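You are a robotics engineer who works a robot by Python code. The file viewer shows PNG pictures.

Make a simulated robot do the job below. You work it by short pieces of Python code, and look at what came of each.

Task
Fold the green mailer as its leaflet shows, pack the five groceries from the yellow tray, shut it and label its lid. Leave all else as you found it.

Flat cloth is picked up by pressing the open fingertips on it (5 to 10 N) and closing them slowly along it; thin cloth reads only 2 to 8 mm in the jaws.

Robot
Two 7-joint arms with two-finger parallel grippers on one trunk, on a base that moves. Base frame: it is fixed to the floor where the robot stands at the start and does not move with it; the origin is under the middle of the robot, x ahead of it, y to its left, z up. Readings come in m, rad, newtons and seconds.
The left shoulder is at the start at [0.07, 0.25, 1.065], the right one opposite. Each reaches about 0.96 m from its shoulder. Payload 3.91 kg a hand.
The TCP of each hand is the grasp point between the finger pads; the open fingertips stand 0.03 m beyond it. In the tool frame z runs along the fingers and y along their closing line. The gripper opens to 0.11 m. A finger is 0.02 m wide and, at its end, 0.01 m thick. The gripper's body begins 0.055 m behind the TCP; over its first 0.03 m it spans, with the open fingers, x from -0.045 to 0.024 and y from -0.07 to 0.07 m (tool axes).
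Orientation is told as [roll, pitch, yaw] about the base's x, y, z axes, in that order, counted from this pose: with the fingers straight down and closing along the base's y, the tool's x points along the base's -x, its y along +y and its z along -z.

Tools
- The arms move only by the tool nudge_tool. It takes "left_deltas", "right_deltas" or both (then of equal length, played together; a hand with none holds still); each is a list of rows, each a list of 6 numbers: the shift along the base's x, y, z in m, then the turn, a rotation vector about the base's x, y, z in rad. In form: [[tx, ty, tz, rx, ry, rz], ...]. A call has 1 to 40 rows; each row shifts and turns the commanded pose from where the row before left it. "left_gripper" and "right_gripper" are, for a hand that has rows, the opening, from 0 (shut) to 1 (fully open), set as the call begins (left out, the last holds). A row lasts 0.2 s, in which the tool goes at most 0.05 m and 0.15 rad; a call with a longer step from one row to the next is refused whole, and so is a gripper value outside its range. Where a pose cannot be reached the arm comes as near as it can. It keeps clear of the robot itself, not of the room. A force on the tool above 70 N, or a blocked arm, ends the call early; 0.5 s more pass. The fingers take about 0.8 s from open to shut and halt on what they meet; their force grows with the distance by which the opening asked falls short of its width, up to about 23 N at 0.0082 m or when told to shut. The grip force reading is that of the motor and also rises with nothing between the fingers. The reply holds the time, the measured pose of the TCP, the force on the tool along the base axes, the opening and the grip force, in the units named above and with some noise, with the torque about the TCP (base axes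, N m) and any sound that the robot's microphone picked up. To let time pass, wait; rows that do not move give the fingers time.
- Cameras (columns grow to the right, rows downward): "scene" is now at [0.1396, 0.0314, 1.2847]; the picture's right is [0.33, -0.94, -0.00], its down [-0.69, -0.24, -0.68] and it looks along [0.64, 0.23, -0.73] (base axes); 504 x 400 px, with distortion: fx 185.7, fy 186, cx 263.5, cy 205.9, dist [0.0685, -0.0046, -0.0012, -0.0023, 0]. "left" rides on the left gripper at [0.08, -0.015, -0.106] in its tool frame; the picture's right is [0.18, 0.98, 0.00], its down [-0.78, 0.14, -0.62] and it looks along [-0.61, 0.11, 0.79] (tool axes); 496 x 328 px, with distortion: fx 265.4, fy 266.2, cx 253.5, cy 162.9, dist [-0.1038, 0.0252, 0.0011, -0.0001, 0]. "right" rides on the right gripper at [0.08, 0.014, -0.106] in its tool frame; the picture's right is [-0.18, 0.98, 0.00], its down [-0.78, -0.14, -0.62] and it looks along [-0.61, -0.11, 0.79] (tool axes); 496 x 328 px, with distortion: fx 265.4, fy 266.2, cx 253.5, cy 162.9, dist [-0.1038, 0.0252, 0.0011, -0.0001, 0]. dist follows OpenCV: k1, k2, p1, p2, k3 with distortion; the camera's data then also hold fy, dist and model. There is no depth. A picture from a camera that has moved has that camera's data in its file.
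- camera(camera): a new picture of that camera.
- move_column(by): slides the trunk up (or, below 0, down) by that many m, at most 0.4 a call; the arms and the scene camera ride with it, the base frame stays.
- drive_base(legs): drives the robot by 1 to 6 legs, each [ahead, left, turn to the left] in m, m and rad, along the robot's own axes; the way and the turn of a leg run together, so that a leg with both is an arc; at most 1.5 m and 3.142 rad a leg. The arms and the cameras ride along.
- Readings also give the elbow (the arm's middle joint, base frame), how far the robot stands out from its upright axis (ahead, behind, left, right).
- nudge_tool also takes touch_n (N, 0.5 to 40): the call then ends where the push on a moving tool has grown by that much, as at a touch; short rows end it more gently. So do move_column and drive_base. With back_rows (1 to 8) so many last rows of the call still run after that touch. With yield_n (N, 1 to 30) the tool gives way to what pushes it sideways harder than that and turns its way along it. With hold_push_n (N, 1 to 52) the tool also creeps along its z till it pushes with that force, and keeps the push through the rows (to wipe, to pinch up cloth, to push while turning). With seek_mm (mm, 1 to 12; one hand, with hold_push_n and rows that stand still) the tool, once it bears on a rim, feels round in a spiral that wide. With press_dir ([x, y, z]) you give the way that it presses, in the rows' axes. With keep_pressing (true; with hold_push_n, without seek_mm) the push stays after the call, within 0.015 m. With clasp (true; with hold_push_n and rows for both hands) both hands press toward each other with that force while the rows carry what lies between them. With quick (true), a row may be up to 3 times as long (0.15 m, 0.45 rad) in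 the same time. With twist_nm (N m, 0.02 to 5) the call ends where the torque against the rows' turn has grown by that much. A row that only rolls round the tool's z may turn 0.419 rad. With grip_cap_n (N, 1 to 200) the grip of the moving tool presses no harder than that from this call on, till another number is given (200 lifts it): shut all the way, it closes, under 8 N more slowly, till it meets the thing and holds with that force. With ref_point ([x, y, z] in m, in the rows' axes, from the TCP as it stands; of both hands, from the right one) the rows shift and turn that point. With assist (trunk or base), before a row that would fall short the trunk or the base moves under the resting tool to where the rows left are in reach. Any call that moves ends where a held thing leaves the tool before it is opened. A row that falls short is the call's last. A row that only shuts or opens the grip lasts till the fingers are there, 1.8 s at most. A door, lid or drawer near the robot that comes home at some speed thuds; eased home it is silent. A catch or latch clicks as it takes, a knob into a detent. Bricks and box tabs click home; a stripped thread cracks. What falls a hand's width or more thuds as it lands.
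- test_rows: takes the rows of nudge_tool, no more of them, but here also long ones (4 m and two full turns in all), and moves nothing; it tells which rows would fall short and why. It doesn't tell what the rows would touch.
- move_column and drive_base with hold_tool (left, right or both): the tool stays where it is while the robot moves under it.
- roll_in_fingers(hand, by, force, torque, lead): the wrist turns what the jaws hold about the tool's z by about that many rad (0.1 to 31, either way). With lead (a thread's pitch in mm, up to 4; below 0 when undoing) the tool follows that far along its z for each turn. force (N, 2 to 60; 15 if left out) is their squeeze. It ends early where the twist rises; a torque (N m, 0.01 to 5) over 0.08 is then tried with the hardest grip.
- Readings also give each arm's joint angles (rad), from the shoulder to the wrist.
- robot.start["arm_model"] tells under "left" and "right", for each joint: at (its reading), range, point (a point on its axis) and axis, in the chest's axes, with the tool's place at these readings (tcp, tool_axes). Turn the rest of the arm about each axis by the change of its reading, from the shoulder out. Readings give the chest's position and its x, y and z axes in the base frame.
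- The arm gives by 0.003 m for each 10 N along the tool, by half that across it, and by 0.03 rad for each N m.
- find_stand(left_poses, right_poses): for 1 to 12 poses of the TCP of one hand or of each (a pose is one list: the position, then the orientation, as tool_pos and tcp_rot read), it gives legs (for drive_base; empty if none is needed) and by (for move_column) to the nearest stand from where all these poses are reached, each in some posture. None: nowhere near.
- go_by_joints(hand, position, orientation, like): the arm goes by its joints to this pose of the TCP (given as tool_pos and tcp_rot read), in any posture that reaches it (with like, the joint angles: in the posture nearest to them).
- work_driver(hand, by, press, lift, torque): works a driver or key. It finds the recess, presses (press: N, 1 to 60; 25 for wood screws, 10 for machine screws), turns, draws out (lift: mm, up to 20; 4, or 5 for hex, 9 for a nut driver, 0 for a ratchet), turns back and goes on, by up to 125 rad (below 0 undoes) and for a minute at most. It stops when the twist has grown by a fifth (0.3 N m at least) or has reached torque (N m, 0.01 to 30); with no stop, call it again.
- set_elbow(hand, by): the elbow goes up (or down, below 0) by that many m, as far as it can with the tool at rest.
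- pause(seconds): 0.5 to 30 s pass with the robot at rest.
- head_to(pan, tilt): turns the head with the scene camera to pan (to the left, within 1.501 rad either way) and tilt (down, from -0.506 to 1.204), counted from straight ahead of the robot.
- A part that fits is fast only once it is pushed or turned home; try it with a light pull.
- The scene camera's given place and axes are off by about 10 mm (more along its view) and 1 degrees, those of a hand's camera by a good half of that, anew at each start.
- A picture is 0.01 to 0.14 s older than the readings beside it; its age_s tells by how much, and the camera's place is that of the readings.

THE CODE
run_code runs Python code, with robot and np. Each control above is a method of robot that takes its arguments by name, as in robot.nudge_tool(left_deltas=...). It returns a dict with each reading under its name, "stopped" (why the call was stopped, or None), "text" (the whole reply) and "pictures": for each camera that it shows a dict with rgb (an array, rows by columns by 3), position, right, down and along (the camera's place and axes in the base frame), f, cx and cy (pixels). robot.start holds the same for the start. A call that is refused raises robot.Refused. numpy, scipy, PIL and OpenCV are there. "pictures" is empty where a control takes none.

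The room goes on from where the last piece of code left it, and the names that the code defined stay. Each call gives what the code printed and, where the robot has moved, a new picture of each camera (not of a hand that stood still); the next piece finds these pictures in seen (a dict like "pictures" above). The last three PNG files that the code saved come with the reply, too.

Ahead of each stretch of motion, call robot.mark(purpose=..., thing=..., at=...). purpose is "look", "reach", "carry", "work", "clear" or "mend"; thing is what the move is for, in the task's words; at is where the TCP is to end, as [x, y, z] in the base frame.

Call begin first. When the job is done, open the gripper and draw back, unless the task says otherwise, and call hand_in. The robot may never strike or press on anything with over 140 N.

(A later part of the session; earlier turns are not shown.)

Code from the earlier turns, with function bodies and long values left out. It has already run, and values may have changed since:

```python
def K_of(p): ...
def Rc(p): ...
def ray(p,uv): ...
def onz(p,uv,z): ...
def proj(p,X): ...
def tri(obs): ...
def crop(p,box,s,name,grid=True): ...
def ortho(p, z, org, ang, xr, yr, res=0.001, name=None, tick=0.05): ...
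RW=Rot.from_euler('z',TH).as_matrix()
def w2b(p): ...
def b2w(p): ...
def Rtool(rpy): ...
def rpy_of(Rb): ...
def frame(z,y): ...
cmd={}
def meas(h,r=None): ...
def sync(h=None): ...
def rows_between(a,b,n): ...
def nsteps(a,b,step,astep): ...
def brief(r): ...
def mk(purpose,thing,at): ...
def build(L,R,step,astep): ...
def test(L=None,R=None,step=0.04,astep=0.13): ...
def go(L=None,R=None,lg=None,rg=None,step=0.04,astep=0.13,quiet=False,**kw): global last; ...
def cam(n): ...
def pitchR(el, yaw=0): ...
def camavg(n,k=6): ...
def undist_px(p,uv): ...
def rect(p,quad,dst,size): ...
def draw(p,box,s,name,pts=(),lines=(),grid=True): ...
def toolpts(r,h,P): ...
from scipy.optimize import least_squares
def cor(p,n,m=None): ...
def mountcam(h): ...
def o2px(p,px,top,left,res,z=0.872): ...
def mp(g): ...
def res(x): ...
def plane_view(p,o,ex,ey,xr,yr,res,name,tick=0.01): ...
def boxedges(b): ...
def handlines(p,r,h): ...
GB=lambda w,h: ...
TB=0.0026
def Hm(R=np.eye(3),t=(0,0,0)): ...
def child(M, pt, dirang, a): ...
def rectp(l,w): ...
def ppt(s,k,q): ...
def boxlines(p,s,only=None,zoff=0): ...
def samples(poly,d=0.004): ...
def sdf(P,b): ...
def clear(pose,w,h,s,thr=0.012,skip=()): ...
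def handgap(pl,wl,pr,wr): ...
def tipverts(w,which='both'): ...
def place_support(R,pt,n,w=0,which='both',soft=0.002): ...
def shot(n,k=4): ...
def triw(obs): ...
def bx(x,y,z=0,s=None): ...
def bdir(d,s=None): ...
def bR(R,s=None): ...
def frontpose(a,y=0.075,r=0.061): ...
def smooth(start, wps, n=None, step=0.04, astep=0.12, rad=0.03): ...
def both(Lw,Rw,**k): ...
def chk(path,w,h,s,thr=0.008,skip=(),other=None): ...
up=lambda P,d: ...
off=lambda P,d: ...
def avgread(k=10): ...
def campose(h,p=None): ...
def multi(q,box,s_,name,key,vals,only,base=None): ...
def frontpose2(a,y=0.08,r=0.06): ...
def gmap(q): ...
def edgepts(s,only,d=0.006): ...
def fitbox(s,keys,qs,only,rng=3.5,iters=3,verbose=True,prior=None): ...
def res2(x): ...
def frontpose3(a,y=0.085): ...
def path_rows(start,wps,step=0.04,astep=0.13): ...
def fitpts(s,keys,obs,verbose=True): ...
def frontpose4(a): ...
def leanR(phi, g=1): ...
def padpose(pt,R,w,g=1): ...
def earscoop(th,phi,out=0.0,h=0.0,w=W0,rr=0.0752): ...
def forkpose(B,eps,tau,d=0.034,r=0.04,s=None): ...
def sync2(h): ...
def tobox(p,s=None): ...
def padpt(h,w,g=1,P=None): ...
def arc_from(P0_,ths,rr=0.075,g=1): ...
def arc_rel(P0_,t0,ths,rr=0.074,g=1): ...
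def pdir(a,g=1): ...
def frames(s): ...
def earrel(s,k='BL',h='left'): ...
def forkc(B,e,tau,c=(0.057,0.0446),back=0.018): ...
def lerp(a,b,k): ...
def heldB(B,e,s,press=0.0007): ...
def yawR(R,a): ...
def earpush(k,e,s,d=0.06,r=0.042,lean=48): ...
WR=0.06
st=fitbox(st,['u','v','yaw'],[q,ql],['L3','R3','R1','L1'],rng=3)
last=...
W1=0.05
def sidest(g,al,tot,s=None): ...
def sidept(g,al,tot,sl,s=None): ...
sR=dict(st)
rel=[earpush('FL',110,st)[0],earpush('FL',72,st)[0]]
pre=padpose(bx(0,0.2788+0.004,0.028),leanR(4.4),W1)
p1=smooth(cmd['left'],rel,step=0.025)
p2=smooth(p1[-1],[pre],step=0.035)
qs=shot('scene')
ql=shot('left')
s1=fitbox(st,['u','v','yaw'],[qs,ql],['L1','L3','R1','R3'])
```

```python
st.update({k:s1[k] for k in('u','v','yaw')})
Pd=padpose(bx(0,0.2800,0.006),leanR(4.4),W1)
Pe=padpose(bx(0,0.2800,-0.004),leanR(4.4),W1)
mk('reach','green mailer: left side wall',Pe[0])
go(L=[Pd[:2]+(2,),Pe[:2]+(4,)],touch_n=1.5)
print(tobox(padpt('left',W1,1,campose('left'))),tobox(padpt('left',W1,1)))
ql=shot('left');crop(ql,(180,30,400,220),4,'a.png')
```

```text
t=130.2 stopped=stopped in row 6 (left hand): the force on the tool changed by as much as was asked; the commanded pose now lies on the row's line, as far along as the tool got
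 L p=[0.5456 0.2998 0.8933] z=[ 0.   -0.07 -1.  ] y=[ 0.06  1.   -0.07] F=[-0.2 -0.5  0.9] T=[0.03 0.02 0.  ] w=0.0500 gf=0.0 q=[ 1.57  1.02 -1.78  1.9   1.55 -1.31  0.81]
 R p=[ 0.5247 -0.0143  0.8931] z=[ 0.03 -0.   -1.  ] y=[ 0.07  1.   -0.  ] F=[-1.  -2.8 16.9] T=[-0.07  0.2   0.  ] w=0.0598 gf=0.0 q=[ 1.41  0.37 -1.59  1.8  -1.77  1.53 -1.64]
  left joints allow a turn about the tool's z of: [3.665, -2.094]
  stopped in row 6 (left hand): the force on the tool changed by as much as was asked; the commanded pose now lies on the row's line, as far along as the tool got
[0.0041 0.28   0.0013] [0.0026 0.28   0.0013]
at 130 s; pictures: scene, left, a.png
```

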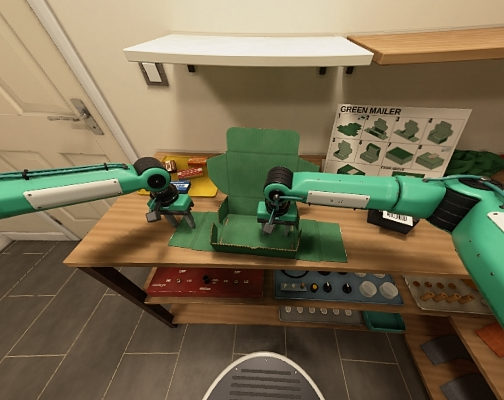

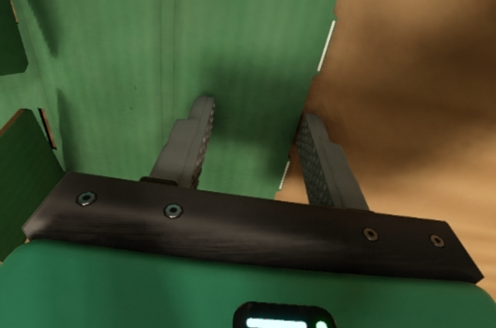

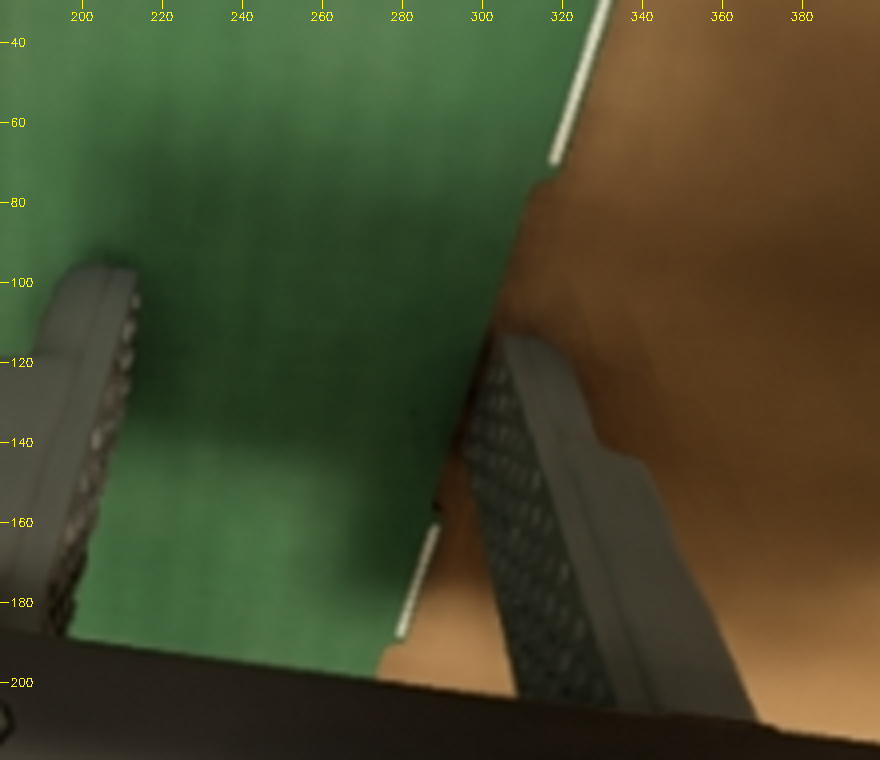

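```python
P=off(cmd['left'],bdir((0,-0.004,0)))
mk('work','green mailer: left side wall',P[0])
go(L=[P+(1,),P+(5,)],hold_push_n=6,press_dir=pdir(0))
print(tobox(padpt('left',W1,1,campose('left'))),tobox(padpt('left',W1,1)))
ql=shot('left');crop(ql,(180,30,400,220),4,'a.png')
```

```text
t=131.7 stopped=None
 L p=[0.5451 0.2974 0.8927] z=[ 0.01 -0.07 -1.  ] y=[ 0.06  1.   -0.06] F=[ 1.   7.3 -0.4] T=[ 0.24 -0.03  0.01] w=0.0517 gf=3.9 q=[ 1.57  1.01 -1.78  1.9   1.54 -1.32  0.83]
 R p=[ 0.5248 -0.0142  0.8931] z=[ 0.03 -0.   -1.  ] y=[ 0.07  1.   -0.  ] F=[-1.9 -5.  17.8] T=[-0.09  0.2   0.04] w=0.0598 gf=0.1 q=[ 1.41  0.38 -1.59  1.8  -1.77  1.53 -1.64]
  left_mean force: [-0.46, 6.49, 0.8]
  right_mean force: [0.05, -5.33, 18.26]
  left joints allow a turn about the tool's z of: [3.665, -2.094]
[ 0.0036  0.2766 -0.0003] [0.0024 0.2779 0.0009]
at 132 s; pictures: scene, left, a.png
```

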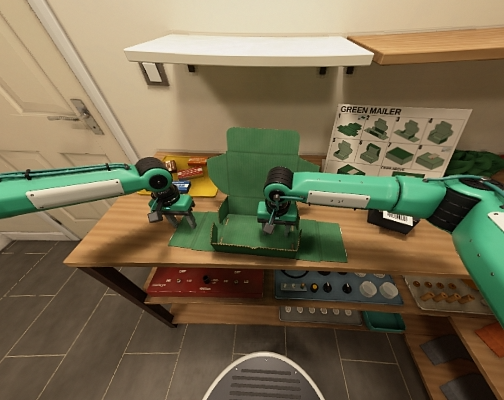

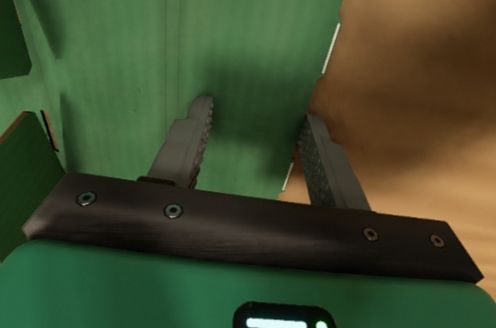

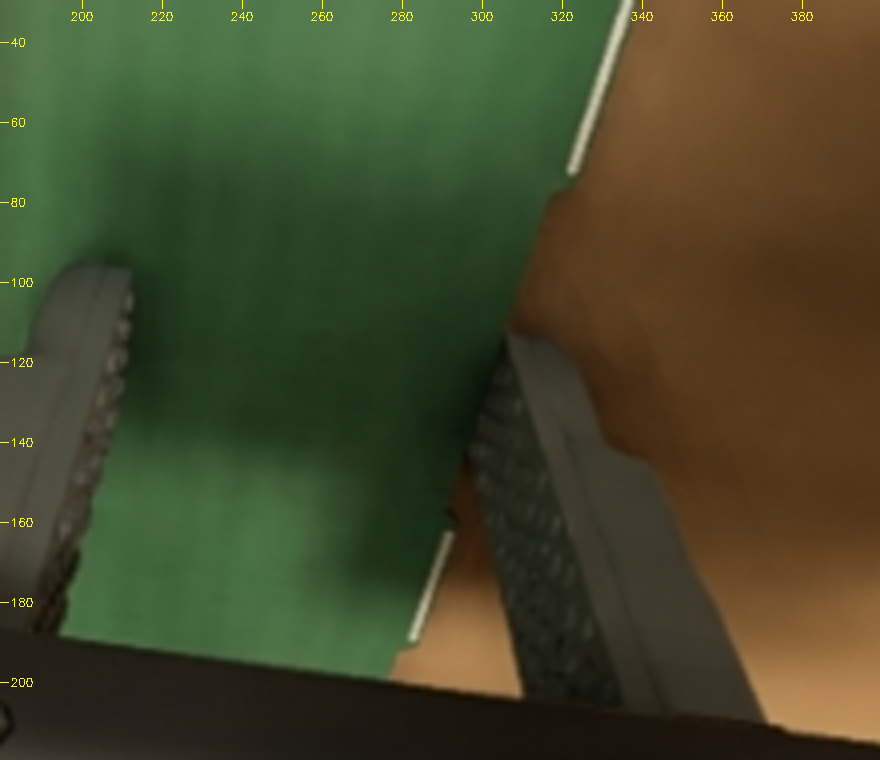

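```python
sync2('left');Psc=cmd['left']
arc=arc_rel(Psc,0,[1,3,7,13,20,28,36,45],rr=0.075)
mk('work','green mailer: left side wall',arc[-1][0])
go(L=arc,hold_push_n=5,press_dir=pdir(18))
print(tobox(padpt('left',W1,1,campose('left'))),tobox(padpt('left',W1,1)))
ql=shot('left');qs=shot('scene');qr=shot('right')
s=sidest(1,0,45)
draw(qs,(140,170,360,280),5,'a.png',lines=boxlines(qs,s,only=['L1','L2','L3']));draw(ql,(0,0,496,328),2,'b.png',lines=boxlines(ql,s,only=['L1','L2','L3']))
```

```text
t=133.8 stopped=None
 L p=[0.5443 0.2753 0.947 ] z=[-0.   -0.07 -1.  ] y=[ 0.06  1.   -0.07] F=[-0.3 -0.4  0.1] T=[ 0.   -0.02 -0.02] w=0.0497 gf=0.0 q=[ 1.64  0.99 -1.72  1.93  1.61 -1.41  0.87]
 R p=[ 0.5247 -0.0143  0.8931] z=[ 0.03 -0.   -1.  ] y=[ 0.07  1.   -0.  ] F=[-0.7 -2.5 17.4] T=[-0.03  0.16  0.01] w=0.0598 gf=0.0 q=[ 1.41  0.37 -1.59  1.8  -1.77  1.53 -1.64]
  left joints allow a turn about the tool's z of: [3.84, -2.094]
[0.0051 0.2541 0.0554] [0.0029 0.2555 0.0551]
at 134 s; pictures: scene, left, a.png, b.png
```

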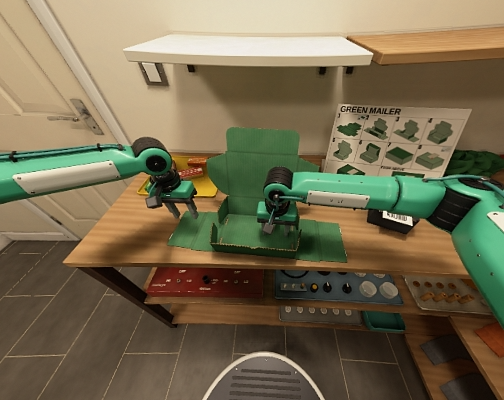

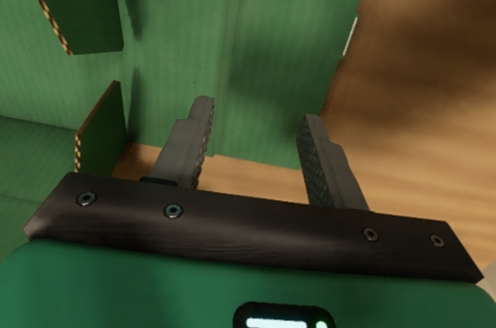

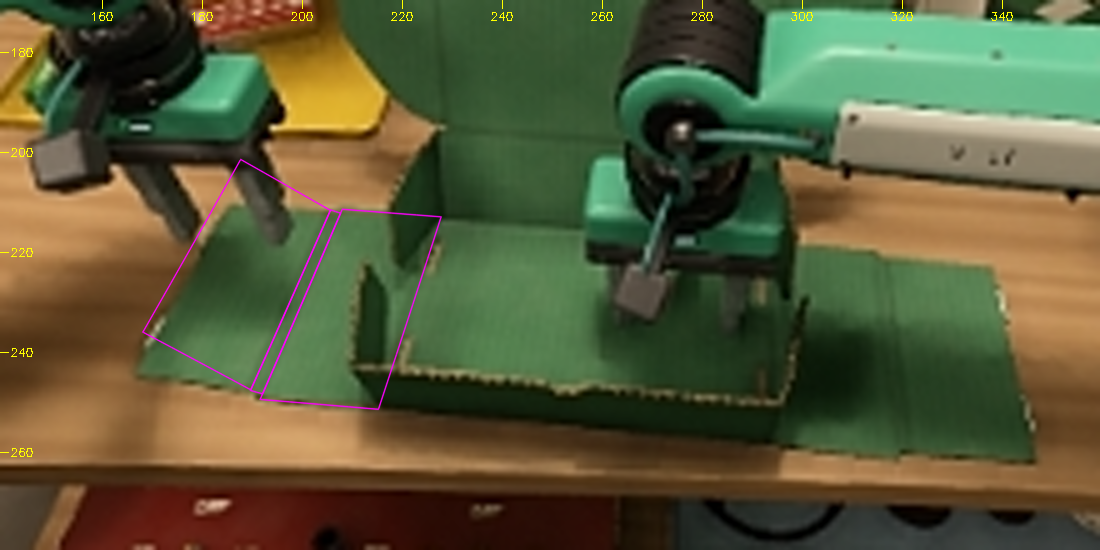

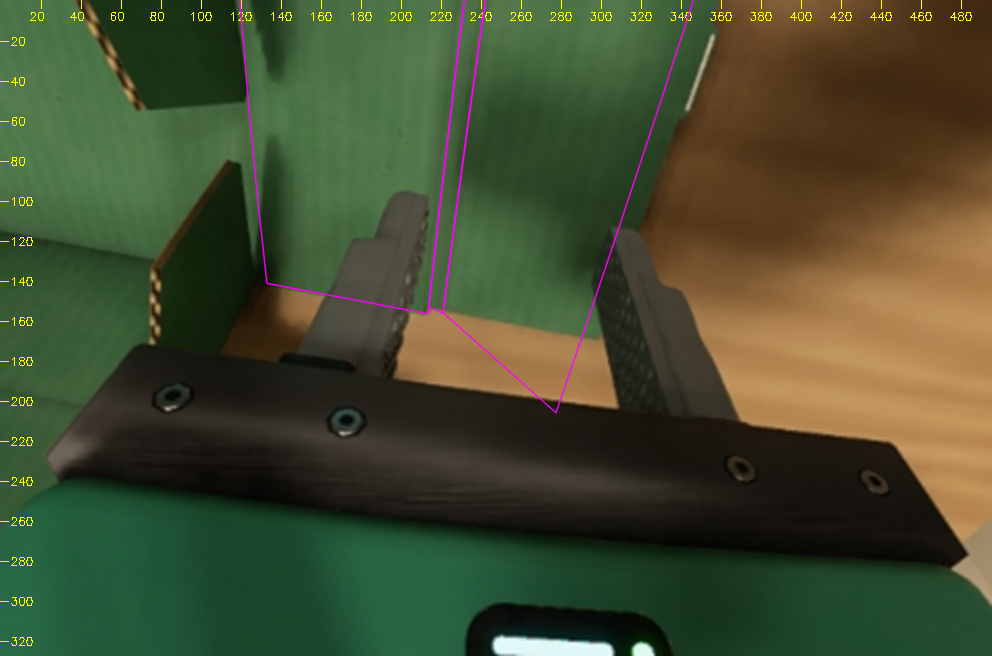

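```python
sync2('left')
s1=fitbox(st,['u','v','yaw'],[qs,ql],['L1','L3','R1','R3'])
Pd=padpose(bx(0,0.2805,0.007),leanR(4.6),W1)
Pm=padpose(bx(0,0.277,0.030),leanR(4.6),W1)
Pe=padpose(bx(0,0.2802,-0.004),leanR(4.6),W1)
mk('mend','green mailer: left side wall',Pe[0])
go(L=smooth(cmd['left'],[Pm,Pd],step=0.02),quiet=True)
go(L=[Pe[:2]+(4,)],touch_n=2.0,quiet=True)
print(last['stopped'],b2w(last['left_ft_force']).round(1),tobox(padpt('left',W1,1,campose('left'))),tobox(padpt('left',W1,1)))
P=off(cmd['left'],bdir((0,-0.004,0)))
mk('work','green mailer: left side wall',P[0])
go(L=[P+(1,),P+(4,)],hold_push_n=6,press_dir=pdir(0))
print(tobox(padpt('left',W1,1,campose('left'))),tobox(padpt('left',W1,1)))
ql=shot('left');crop(ql,(180,30,400,220),4,'a.png')
```

```text
{'u': 0.5274, 'v': 0.0439, 'yaw': -0.0674} n [124, 29] mad 0.22 bias -0.07
stopped in row 4 (left hand): the force on the tool changed by as much as was asked; the commanded pose now lies on the row's line, as far along as the tool got [ 0.2 -0.1 -0.1] [-0.0002  0.2804  0.0005] [-0.0023  0.2806  0.0006]
t=138.3 stopped=None
 L p=[0.5408 0.2974 0.8923] z=[-0.01 -0.08 -1.  ] y=[ 0.06  1.   -0.08] F=[0.6 6.6 0.1] T=[ 0.17 -0.02 -0.02] w=0.0515 gf=3.5 q=[ 1.54  1.02 -1.74  1.91  1.54 -1.33  0.82]
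 R p=[ 0.5248 -0.0142  0.8931] z=[ 0.03 -0.   -1.  ] y=[ 0.07  1.   -0.  ] F=[-1.  -3.8 17.6] T=[-0.06  0.16  0.01] w=0.0598 gf=0.1 q=[ 1.41  0.38 -1.59  1.8  -1.77  1.53 -1.64]
  left_mean force: [-1.47, 6.69, 0.47]
  right_mean force: [-0.49, -4.09, 17.83]
  left joints allow a turn about the tool's z of: [3.665, -2.094]
[-0.0015  0.2767  0.0015] [-0.0023  0.2773  0.0003]
at 138 s; pictures: scene, left, a.png
```

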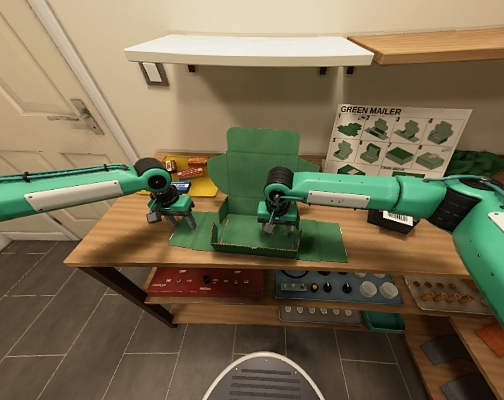

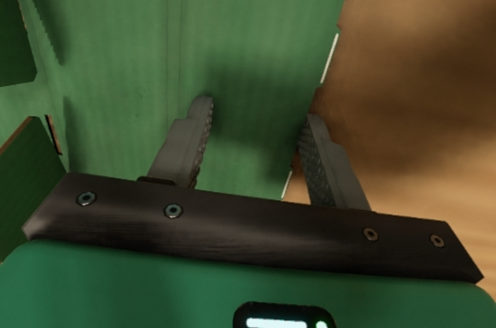

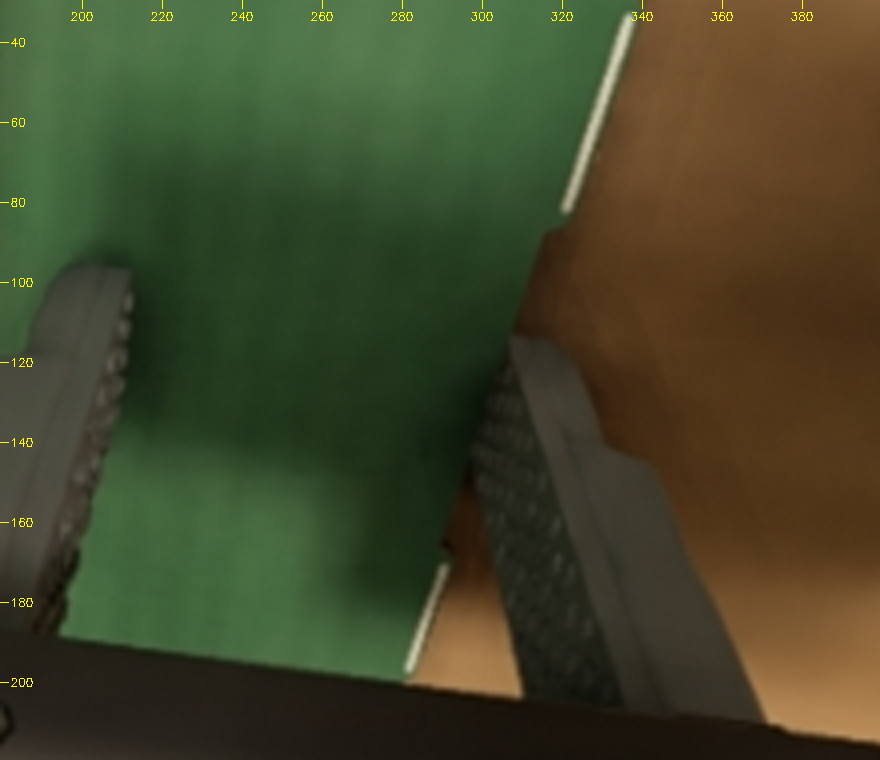

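```python
def spiral(P0_,g=1,tr=((1,.073),(3,.073),(7,.073),(13,.073),(20,.0728),(27,.0725),(34,.072),(40,.071),(46,.0695),(51,.0675),(55,.0645),(58,.061))):
    return [off(P0_,bdir((0,g*(r*np.cos(np.radians(t))-0.073),r*np.sin(np.radians(t)))))+(1,) for t,r in tr]
sync2('left');Psc=cmd['left']
arc=spiral(Psc)
mk('work','green mailer: left side wall',arc[-1][0])
go(L=arc,hold_push_n=6,press_dir=pdir(24))
print(tobox(padpt('left',W1,1,arc[-1])),tobox(padpt('left',W1,1,campose('left'))),tobox(padpt('left',W1,1)))
ql=shot('left');qs=shot('scene');qr=shot('right')
s=sidest(1,0,65)
draw(qs,(140,170,360,280),5,'a.png',lines=boxlines(qs,s,only=['L1','L2','L3']));draw(ql,(0,0,496,328),2,'b.png',lines=boxlines(ql,s,only=['L1','L2','L3']))
```

```text
t=141.2 stopped=None
 L p=[0.541  0.2642 0.9493] z=[-0.01 -0.08 -1.  ] y=[ 0.06  0.99 -0.08] F=[0.6 4.2 2.3] T=[0.11 0.01 0.03] w=0.0509 gf=1.8 q=[ 1.61  0.98 -1.68  1.94  1.61 -1.43  0.9 ]
 R p=[ 0.5248 -0.0143  0.8931] z=[ 0.03 -0.   -1.  ] y=[ 0.07  1.   -0.  ] F=[-1.  -2.5 18.8] T=[-0.06  0.17  0.02] w=0.0598 gf=0.1 q=[ 1.41  0.38 -1.59  1.8  -1.77  1.53 -1.64]
  left joints allow a turn about the tool's z of: [3.84, -2.094]
[-0.0019  0.2363  0.0526] [0.0001 0.2436 0.0572] [0.0001 0.2441 0.0572]
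at 141 s; pictures: scene, left, a.png, b.png
```

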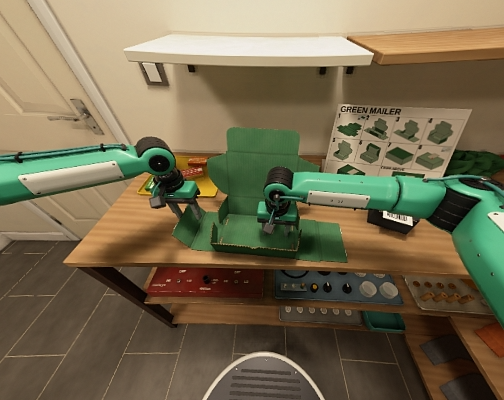

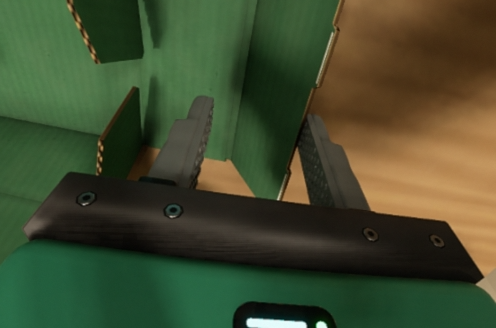

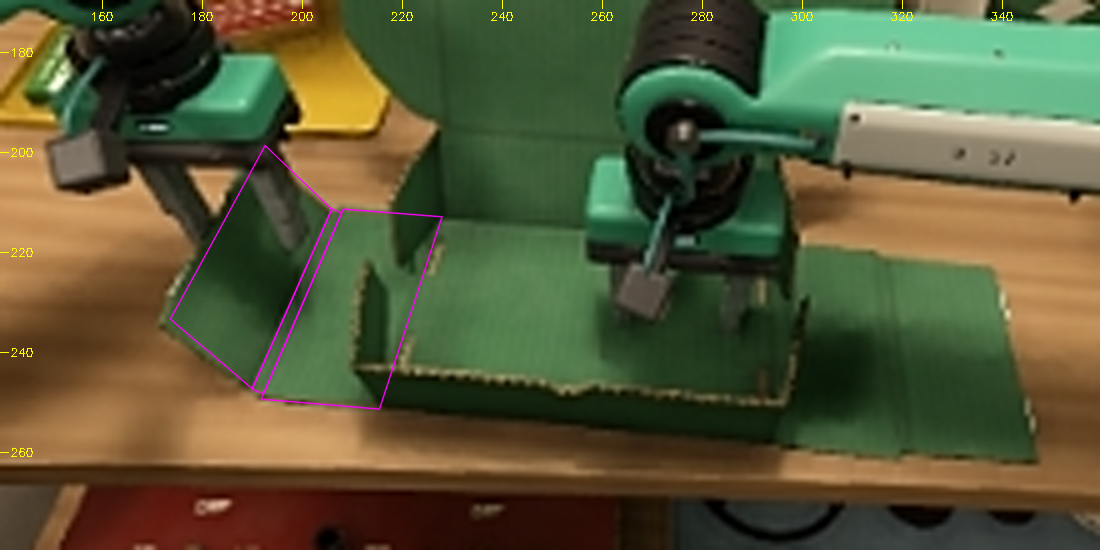

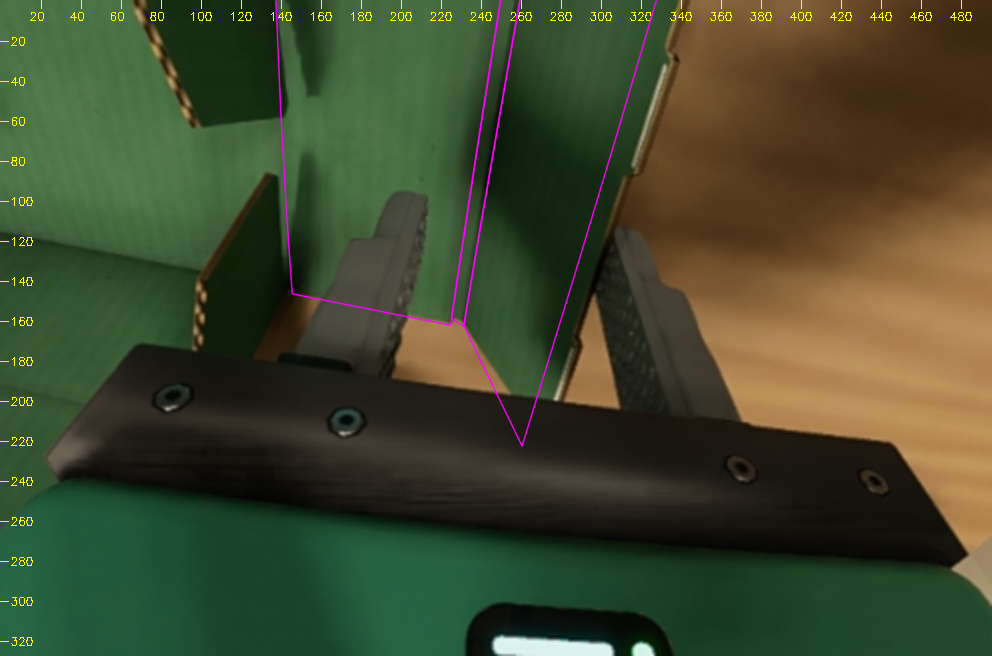

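```python
sync2('left');cmd['left']=off(cmd['left'],bdir((0,-0.001,-0.0005)))
seq=[(0,63,0.062,5),(0,71,0.051,7),(0,80,0.041,10),(10,95,0.04,14),(20,108,0.04,18),(32,122,0.04,22),(45,137,0.04,25),(55,149,0.04,27),(65,160,0.04,28)]
path=[]
for al,tot,sl,ph in seq:
    P=padpose(sidept(1,al,tot,sl),leanR(ph),W1);path.append(P)
    print(al,tot,tobox(padpt('left',W1,1,P)).round(4),tobox(padpt('left',W1,-1,P)).round(4),clear(P,W1,'left',sidest(1,al,tot),0.01),handgap(P,W1,cmd['right'],WR))
test(L=path)
```

```text
0 63 [0.     0.2347 0.0586] [0.     0.1849 0.0629] ['L3/tip+ -4.0'] (0.16, 'body', 'body')
0 71 [0.     0.2229 0.0522] [0.     0.1733 0.0582] ['L3/tip+ -4.5'] (0.151, 'body', 'body')
0 80 [0.     0.2131 0.045 ] [0.     0.1639 0.0537] ['L3/tip+ -0.0'] (0.146, 'body', 'body')
10 95 [0.     0.2002 0.059 ] [0.     0.1517 0.0711] ['FL/tip- 9.8', 'L3/tip+ -0.0'] (0.142, 'body', 'body')
20 108 [-0.      0.1866  0.0709] [-0.      0.1391  0.0864] ['L3/tip+ -0.0'] (0.13, 'tip-', 'body')
32 122 [0.     0.1692 0.0818] [0.     0.1228 0.1005] ['L3/tip+ 0.0'] (0.114, 'tip-', 'body')
45 137 [0.     0.1485 0.0889] [0.     0.1032 0.11  ] ['L3/tip+ -0.0'] (0.094, 'tip-', 'body')
55 149 [0.     0.1318 0.0907] [0.     0.0872 0.1134] ['L3/tip+ -0.0'] (0.078, 'tip-', 'body')
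65 160 [0.     0.1156 0.09  ] [-0.      0.0714  0.1135] ['L3/tip+ -1.1'] (0.063, 'tip-', 'body')
9 rows: every row is in reach
at 141 s; pictures: scene
```

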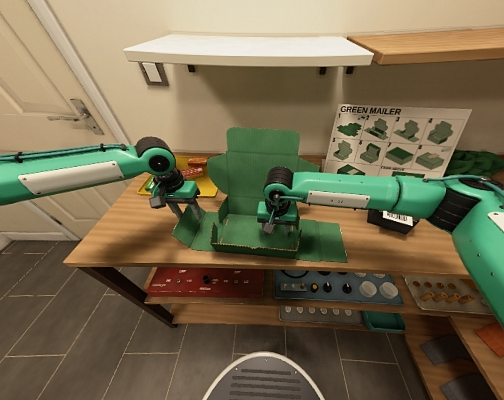

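```python
seq[0]=(0,63,0.059,5)
path=[padpose(sidept(1,al,tot,sl),leanR(ph),W1) for al,tot,sl,ph in seq]
mk('work','green mailer: left side wall',path[5][0])
go(L=[path[0][:2]+(2,),path[1][:2]+(2,)]+path[2:6])
print(tobox(padpt('left',W1,1,campose('left'))),tobox(padpt('left',W1,1)))
ql=shot('left');qs=shot('scene');qr=shot('right')
s=sidest(1,32,122)
draw(qs,(140,170,360,280),5,'a.png',lines=boxlines(qs,s,only=['L1','L2','L3']));draw(ql,(0,0,496,328),2,'b.png',lines=boxlines(ql,s,only=['L1','L2','L3']));draw(qr,(0,0,496,328),2,'c.png',lines=boxlines(qr,s,only=['L1','L2','L3']))
```

```text
t=143.4 stopped=None
 L p=[0.5342 0.2003 0.9796] z=[-0.02 -0.38 -0.93] y=[ 0.06  0.92 -0.38] F=[0.9 2.1 0.6] T=[ 0.09 -0.02  0.  ] w=0.0502 gf=0.8 q=[ 1.54  0.97 -1.55  1.95  1.79 -1.26  0.88]
 R p=[ 0.5248 -0.0143  0.8931] z=[ 0.03 -0.   -1.  ] y=[ 0.07  1.   -0.  ] F=[-1.6 -3.2 17.6] T=[-0.04  0.19  0.01] w=0.0598 gf=0.1 q=[ 1.41  0.37 -1.59  1.8  -1.77  1.53 -1.64]
  left joints allow a turn about the tool's z of: [3.84, -2.094]
[0.0003 0.1699 0.083 ] [0.     0.1692 0.0818]
at 143 s; pictures: scene, left, a.png, b.png, c.png
```

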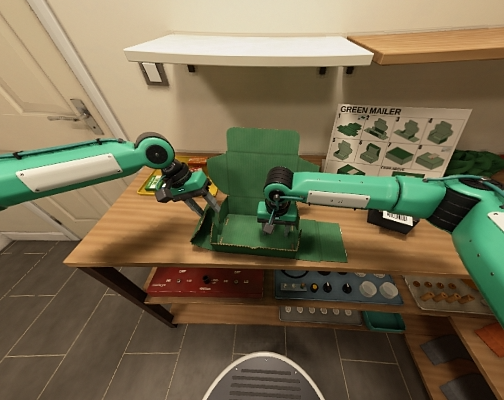

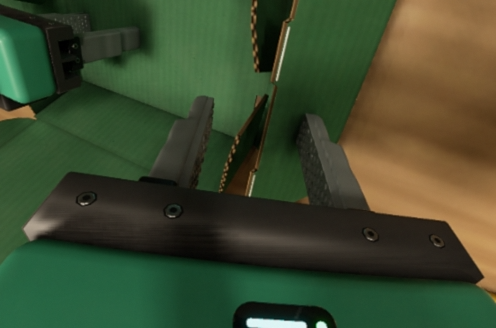

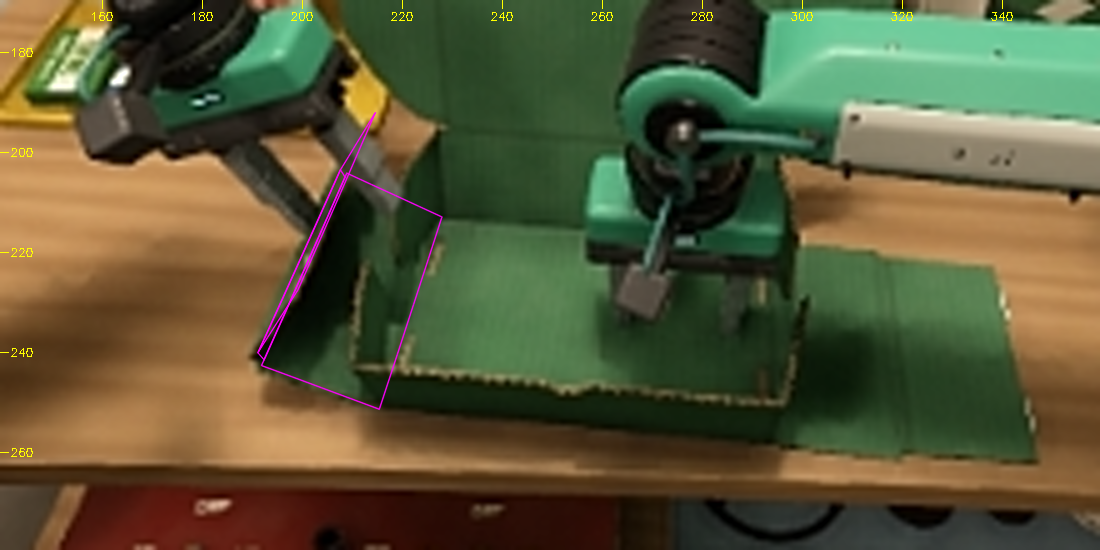

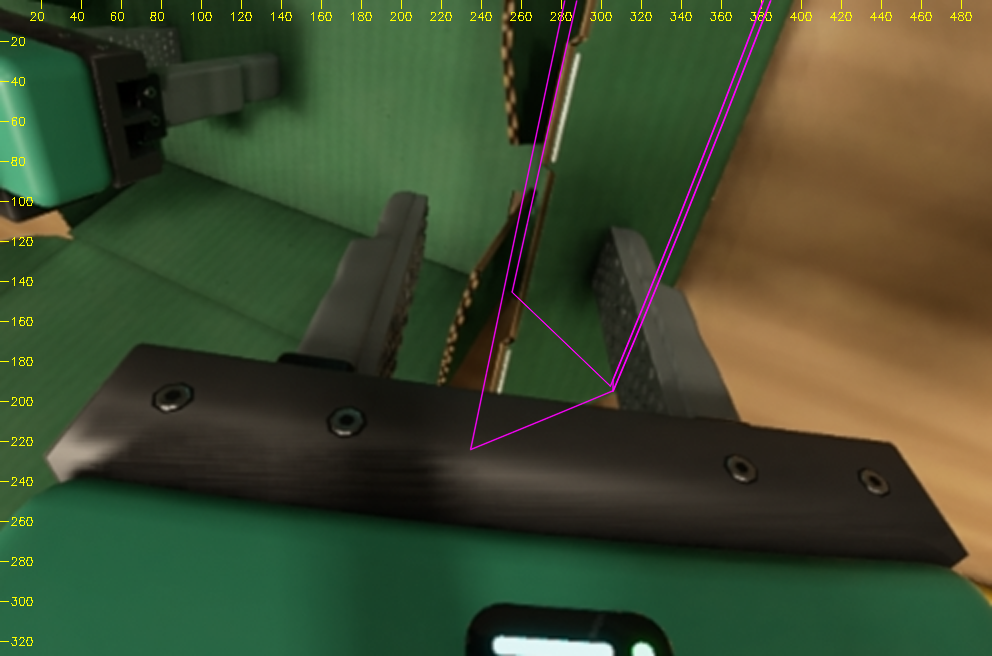

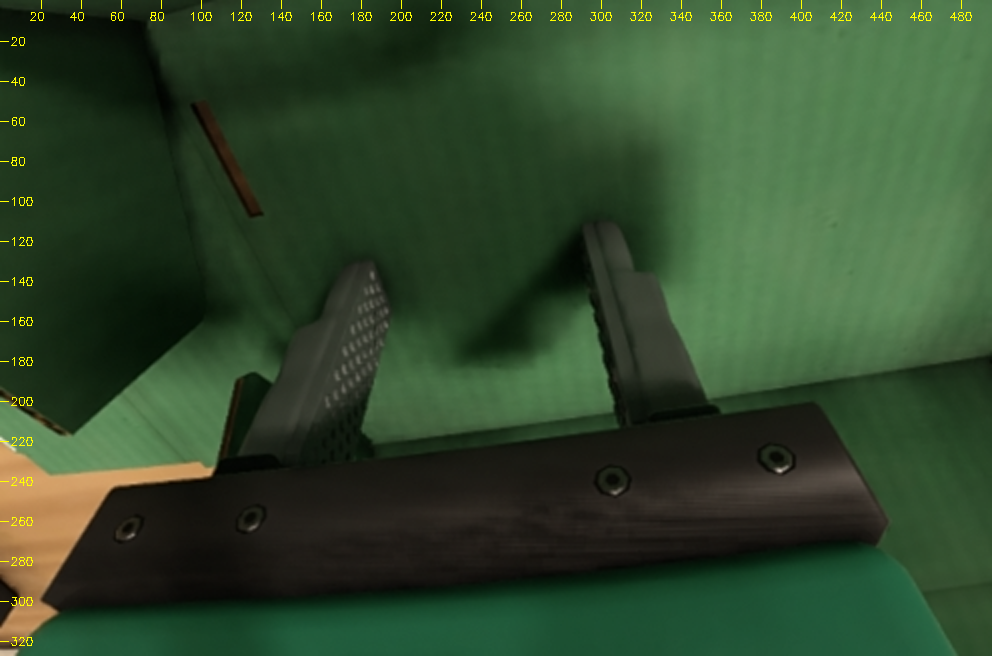

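```python
def linedist(q,A,B,uv):
    L=proj(q,np.linspace(A,B,60)@RW.T);i=np.argmin(np.linalg.norm(L-uv,axis=1));i=min(max(i,1),58)
    t=L[i+1]-L[i-1];t/=np.linalg.norm(t);return (np.array(uv)-L[i])@np.array([t[1],-t[0]])
def fitside(g,q,edge,apex,x0,extra=()):
    k='L' if g>0 else 'R'
    def f(x):
        s=sidest(g,*x);r=[]
        for uv in edge: r.append(linedist(q,ppt(s,k+'3',(.0712,-.073,0)),ppt(s,k+'3',(.0712,.073,0)),uv))
        for uv in apex:
            d=[linedist(q,ppt(s,kk,(xx,-.077,-TB/2)),ppt(s,kk,(xx,.077,-TB/2)),uv) for kk,xx in((k+'1',.0752),(k+'3',0))]
            r.append(min(d,key=abs))
        for q2,kk,p,uv in extra: r+=list(proj(q2,w2b(ppt(s,kk,p)))[0]-uv)
        return r
    so=least_squares(f,x0,diff_step=1e-3);s=sidest(g,*so.x)
    M=frames(s)[k+'3'][0];h='left' if g>0 else 'right';w=last[h+'_gripper_width']
    print('al,tot',so.x.round(1),'res',so.fun.round(1),'outer',((padpt(h,w,g)-M[:3,3])@M[:3,:3]).round(4),'inner',((padpt(h,w,-g)-M[:3,3])@M[:3,:3]).round(4))
    return so.x
fitside(1,ql,[(273,95),(263,140)],[(362,85),(340,140)],[30,120])
```

```text
al,tot [ 21.6 127.5] res [ 0.3 -0.4  0.7 -0.8] outer [ 0.0533 -0.     -0.0075] inner [0.0965 0.     0.0179]
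at 143 s; pictures: none, as the robot has not moved
```

```python
def fitside(g,q,edge,apex,x0,extra=(),con=None):
    k='L' if g>0 else 'R';h='left' if g>0 else 'right';w=last[h+'_gripper_width']
    def f(x):
        s=sidest(g,*x);r=[]
        for uv in edge: r.append(linedist(q,ppt(s,k+'3',(.0712,-.073,0)),ppt(s,k+'3',(.0712,.073,0)),uv))
        for uv in apex:
            d=[linedist(q,ppt(s,kk,(xx,-.077,-TB/2)),ppt(s,kk,(xx,.077,-TB/2)),uv) for kk,xx in((k+'1',.0752),(k+'3',0))]
            r.append(min(d,key=abs))
        for q2,kk,p,uv in extra: r+=list(proj(q2,w2b(ppt(s,kk,p)))[0]-uv)
        if con:
            M=frames(s)[k+'3'][0];V=tipverts(w,'+' if con*g>0 else '-')@cmd[h][1].T+cmd[h][0]
            r.append((((V-M[:3,3])@M[:3,2]).max()+TB/2-0.0005)*2000)
        return r
    so=least_squares(f,x0,diff_step=1e-3);s=sidest(g,*so.x)
    M=frames(s)[k+'3'][0]
    print('al,tot',so.x.round(1),'res',so.fun.round(1),'outer',((padpt(h,w,g)-M[:3,3])@M[:3,:3]).round(4),'inner',((padpt(h,w,-g)-M[:3,3])@M[:3,:3]).round(4))
    return so.x
x=fitside(1,ql,[(273,95),(263,140)],[(362,85),(340,140)],[30,120],con=1)
s=sidest(1,*x)
draw(qs,(170,170,270,270),9,'a.png',lines=boxlines(qs,s,only=['L1','L2','L3']));crop(qs,(170,170,270,270),9,'c.png');draw(ql,(170,0,420,220),4,'b.png',lines=boxlines(ql,s,only=['L1','L2','L3']))
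```

```text
al,tot [ 26.  122.4] res [ 1.6  0.8 -2.2 -3.5 -2.2] outer [ 0.048   0.     -0.0019] inner [0.0888 0.     0.0273]
at 143 s; pictures: a.png, c.png, b.png
```

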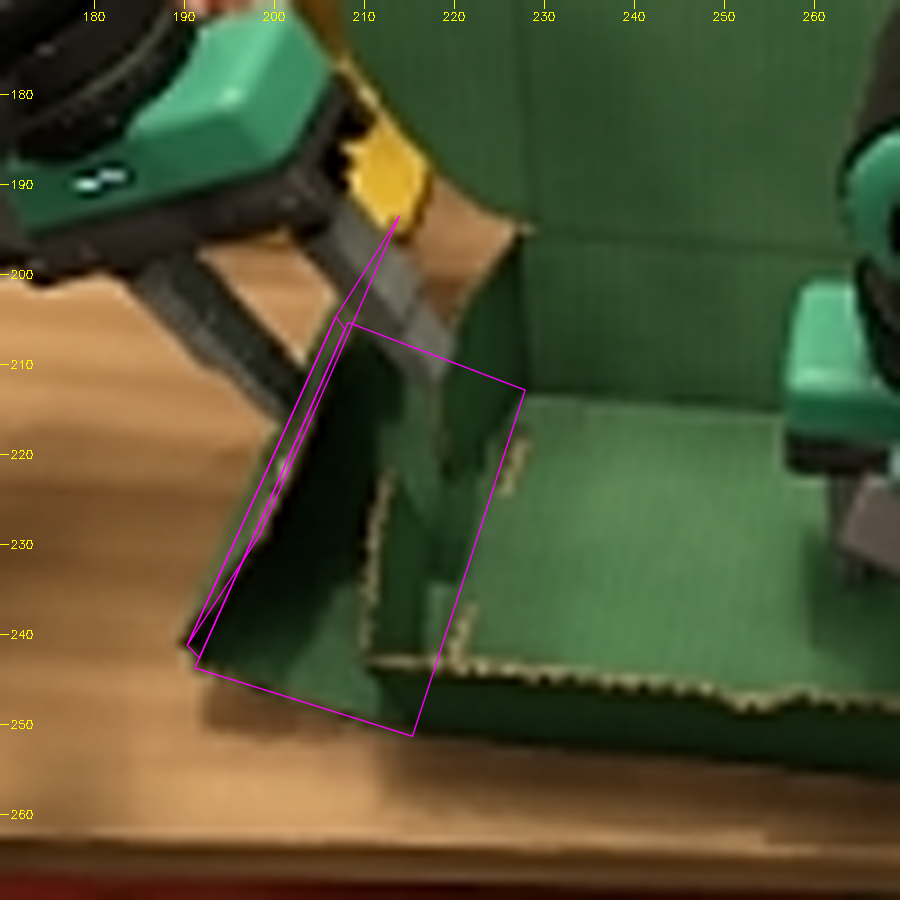

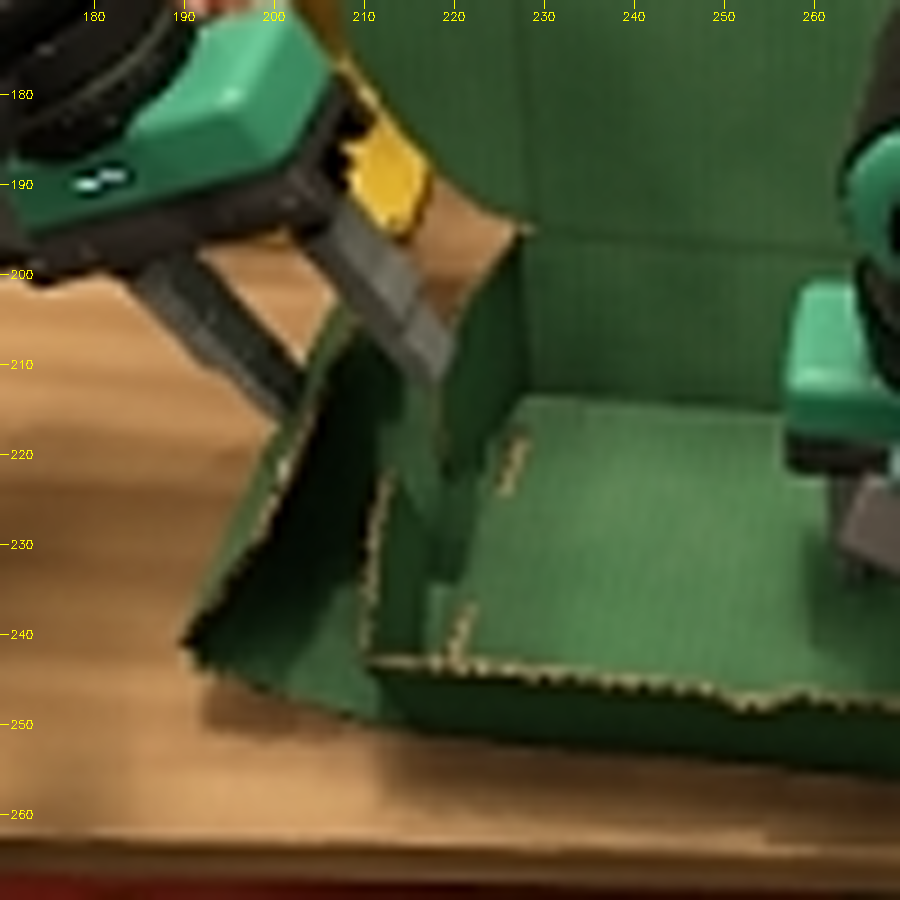

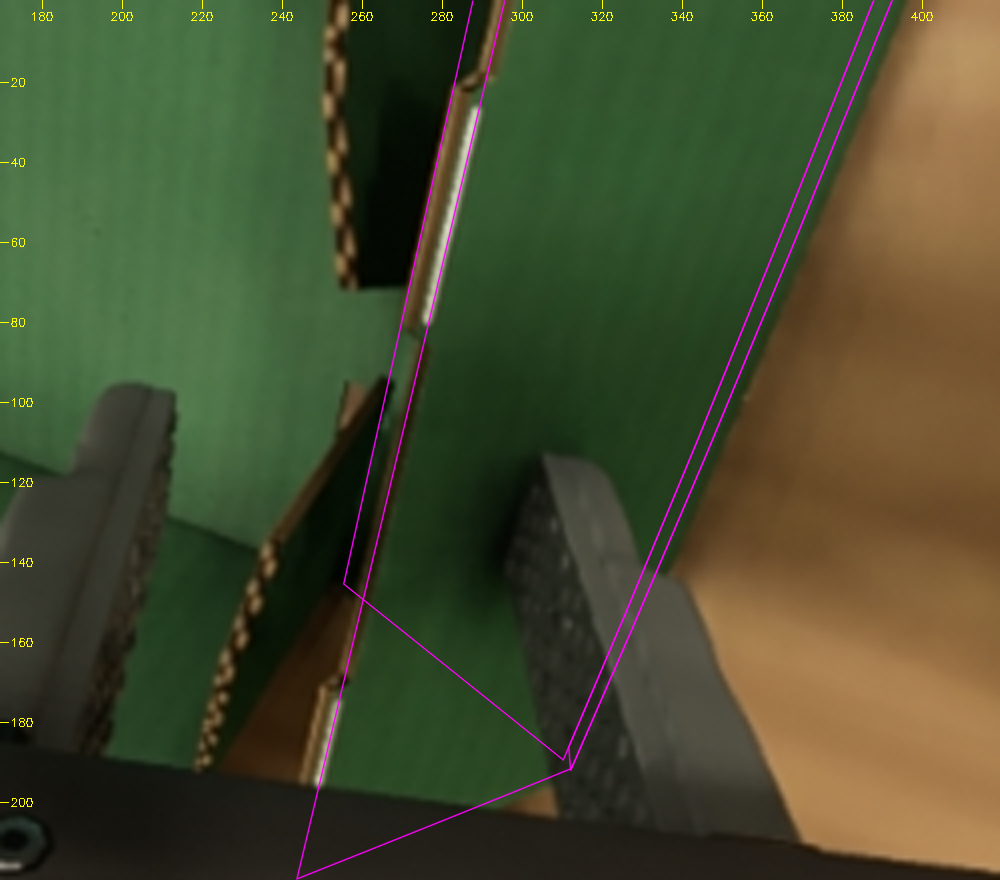

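```python
t=robot.test_rows(left_deltas=[[0.]*6]);print(t.keys());print(robot.camera(camera='left').keys())
print(last.keys())
print(last['text'])
```

```text
dict_keys(['stopped', 'text', 'every row is in reach', 'pictures'])
dict_keys(['stopped', 'text', 'taken', 'pictures'])
dict_keys(['stopped', 'text', 't', 'left_tool_pos', 'left_tcp_rot', 'left_ft_force', 'left_torque', 'left_gripper_width', 'left_finger_force', 'left_joint angles', 'left_elbow', 'right_tool_pos', 'right_tcp_rot', 'right_ft_force', 'right_still pressing with', 'right_torque', 'right_gripper_width', 'right_finger_force', 'right_joint angles', 'right_elbow', "left joints allow a turn about the tool's z of", 'trunk travel left (down, up)', 'robot x, y, heading', 'stands out', 'chest position', 'chest axes', 'head pan, tilt', 'pictures'])
t: 143.4
left_tool_pos: [0.4563, 0.3424, 0.9796]
left_tcp_rot: [-0.386, -0.004, 0.221]
left_ft_force: [0.3, 2.3, 0.6]
left_torque: [0.09, 0.01, 0.0]
left_gripper_width: 0.0502
left_finger_force: 0.8
left_joint angles: [1.539, 0.97, -1.55, 1.951, 1.791, -1.265, 0.88]
left_elbow: [0.1411, 0.6344, 1.1556]
right_tool_pos: [0.5077, 0.1338, 0.8931]
right_tcp_rot: [0.0, -0.035, 0.215]
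right_ft_force: [-0.6, -3.5, 17.6]
right_still pressing with: 18
right_torque: [-0.09, 0.17, 0.01]
right_gripper_width: 0.0598
right_finger_force: 0.1
right_joint angles: [1.407, 0.374, -1.587, 1.803, -1.773, 1.529, -1.641]
right_elbow: [0.53, -0.2392, 1.1008]
left joints allow a turn about the tool's z of: [3.84, -2.094]
trunk travel left (down, up): [-0.599, 0.341]
robot x, y, heading: [-0.002, -0.0013, 0.287]
stands out: [0.593, 0.29, 0.642, 0.438]
chest position: [0.0032, 0.0005, 1.163]
chest axes: [[0.9604, 0.2787, -0.0025], [-0.2787, 0.9604, -0.0008], [0.0022, 0.0015, 1.0]]
head pan, tilt: [0.049, 0.78]
at 143 s; pictures: scene
```

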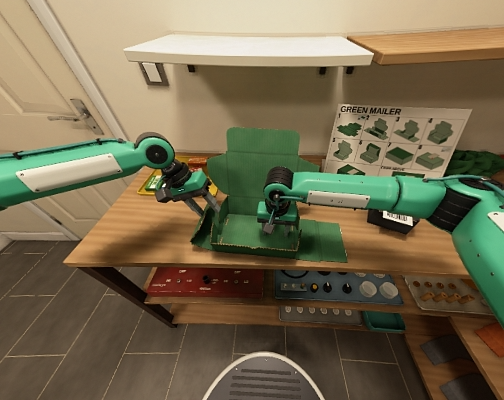

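```python
SL=0.047
seq2=[(37,133,SL,24),(49,146,SL,26),(60,157,SL,27)]
path=[padpose(sidept(1,al,tot,sl),leanR(ph),W1) for al,tot,sl,ph in seq2]
mk('work','green mailer: left side wall',path[-1][0])
go(L=path)
ql=shot('left');qs=shot('scene')
s=sidest(1,60,157)
draw(qs,(170,170,270,270),9,'a.png',lines=boxlines(qs,s,only=['L1','L2','L3']));draw(ql,(120,0,420,220),3.5,'b.png',lines=boxlines(ql,s,only=['L1','L2','L3']))
```

```text
t=144.4 stopped=None
 L p=[0.5311 0.1502 0.9902] z=[-0.03 -0.45 -0.89] y=[ 0.06  0.89 -0.45] F=[-0.6  1.   2.1] T=[ 0.08 -0.02 -0.01] w=0.0501 gf=0.1 q=[ 1.55  0.9  -1.54  1.96  1.83 -1.19  0.95]
 R p=[ 0.5248 -0.0143  0.8931] z=[ 0.03 -0.   -1.  ] y=[ 0.07  1.   -0.  ] F=[-0.4 -2.5 17.9] T=[-0.03  0.2   0.03] w=0.0598 gf=0.1 q=[ 1.41  0.37 -1.58  1.8  -1.77  1.53 -1.64]
  left joints allow a turn about the tool's z of: [3.84, -2.094]
at 144 s; pictures: scene, left, a.png, b.png
```

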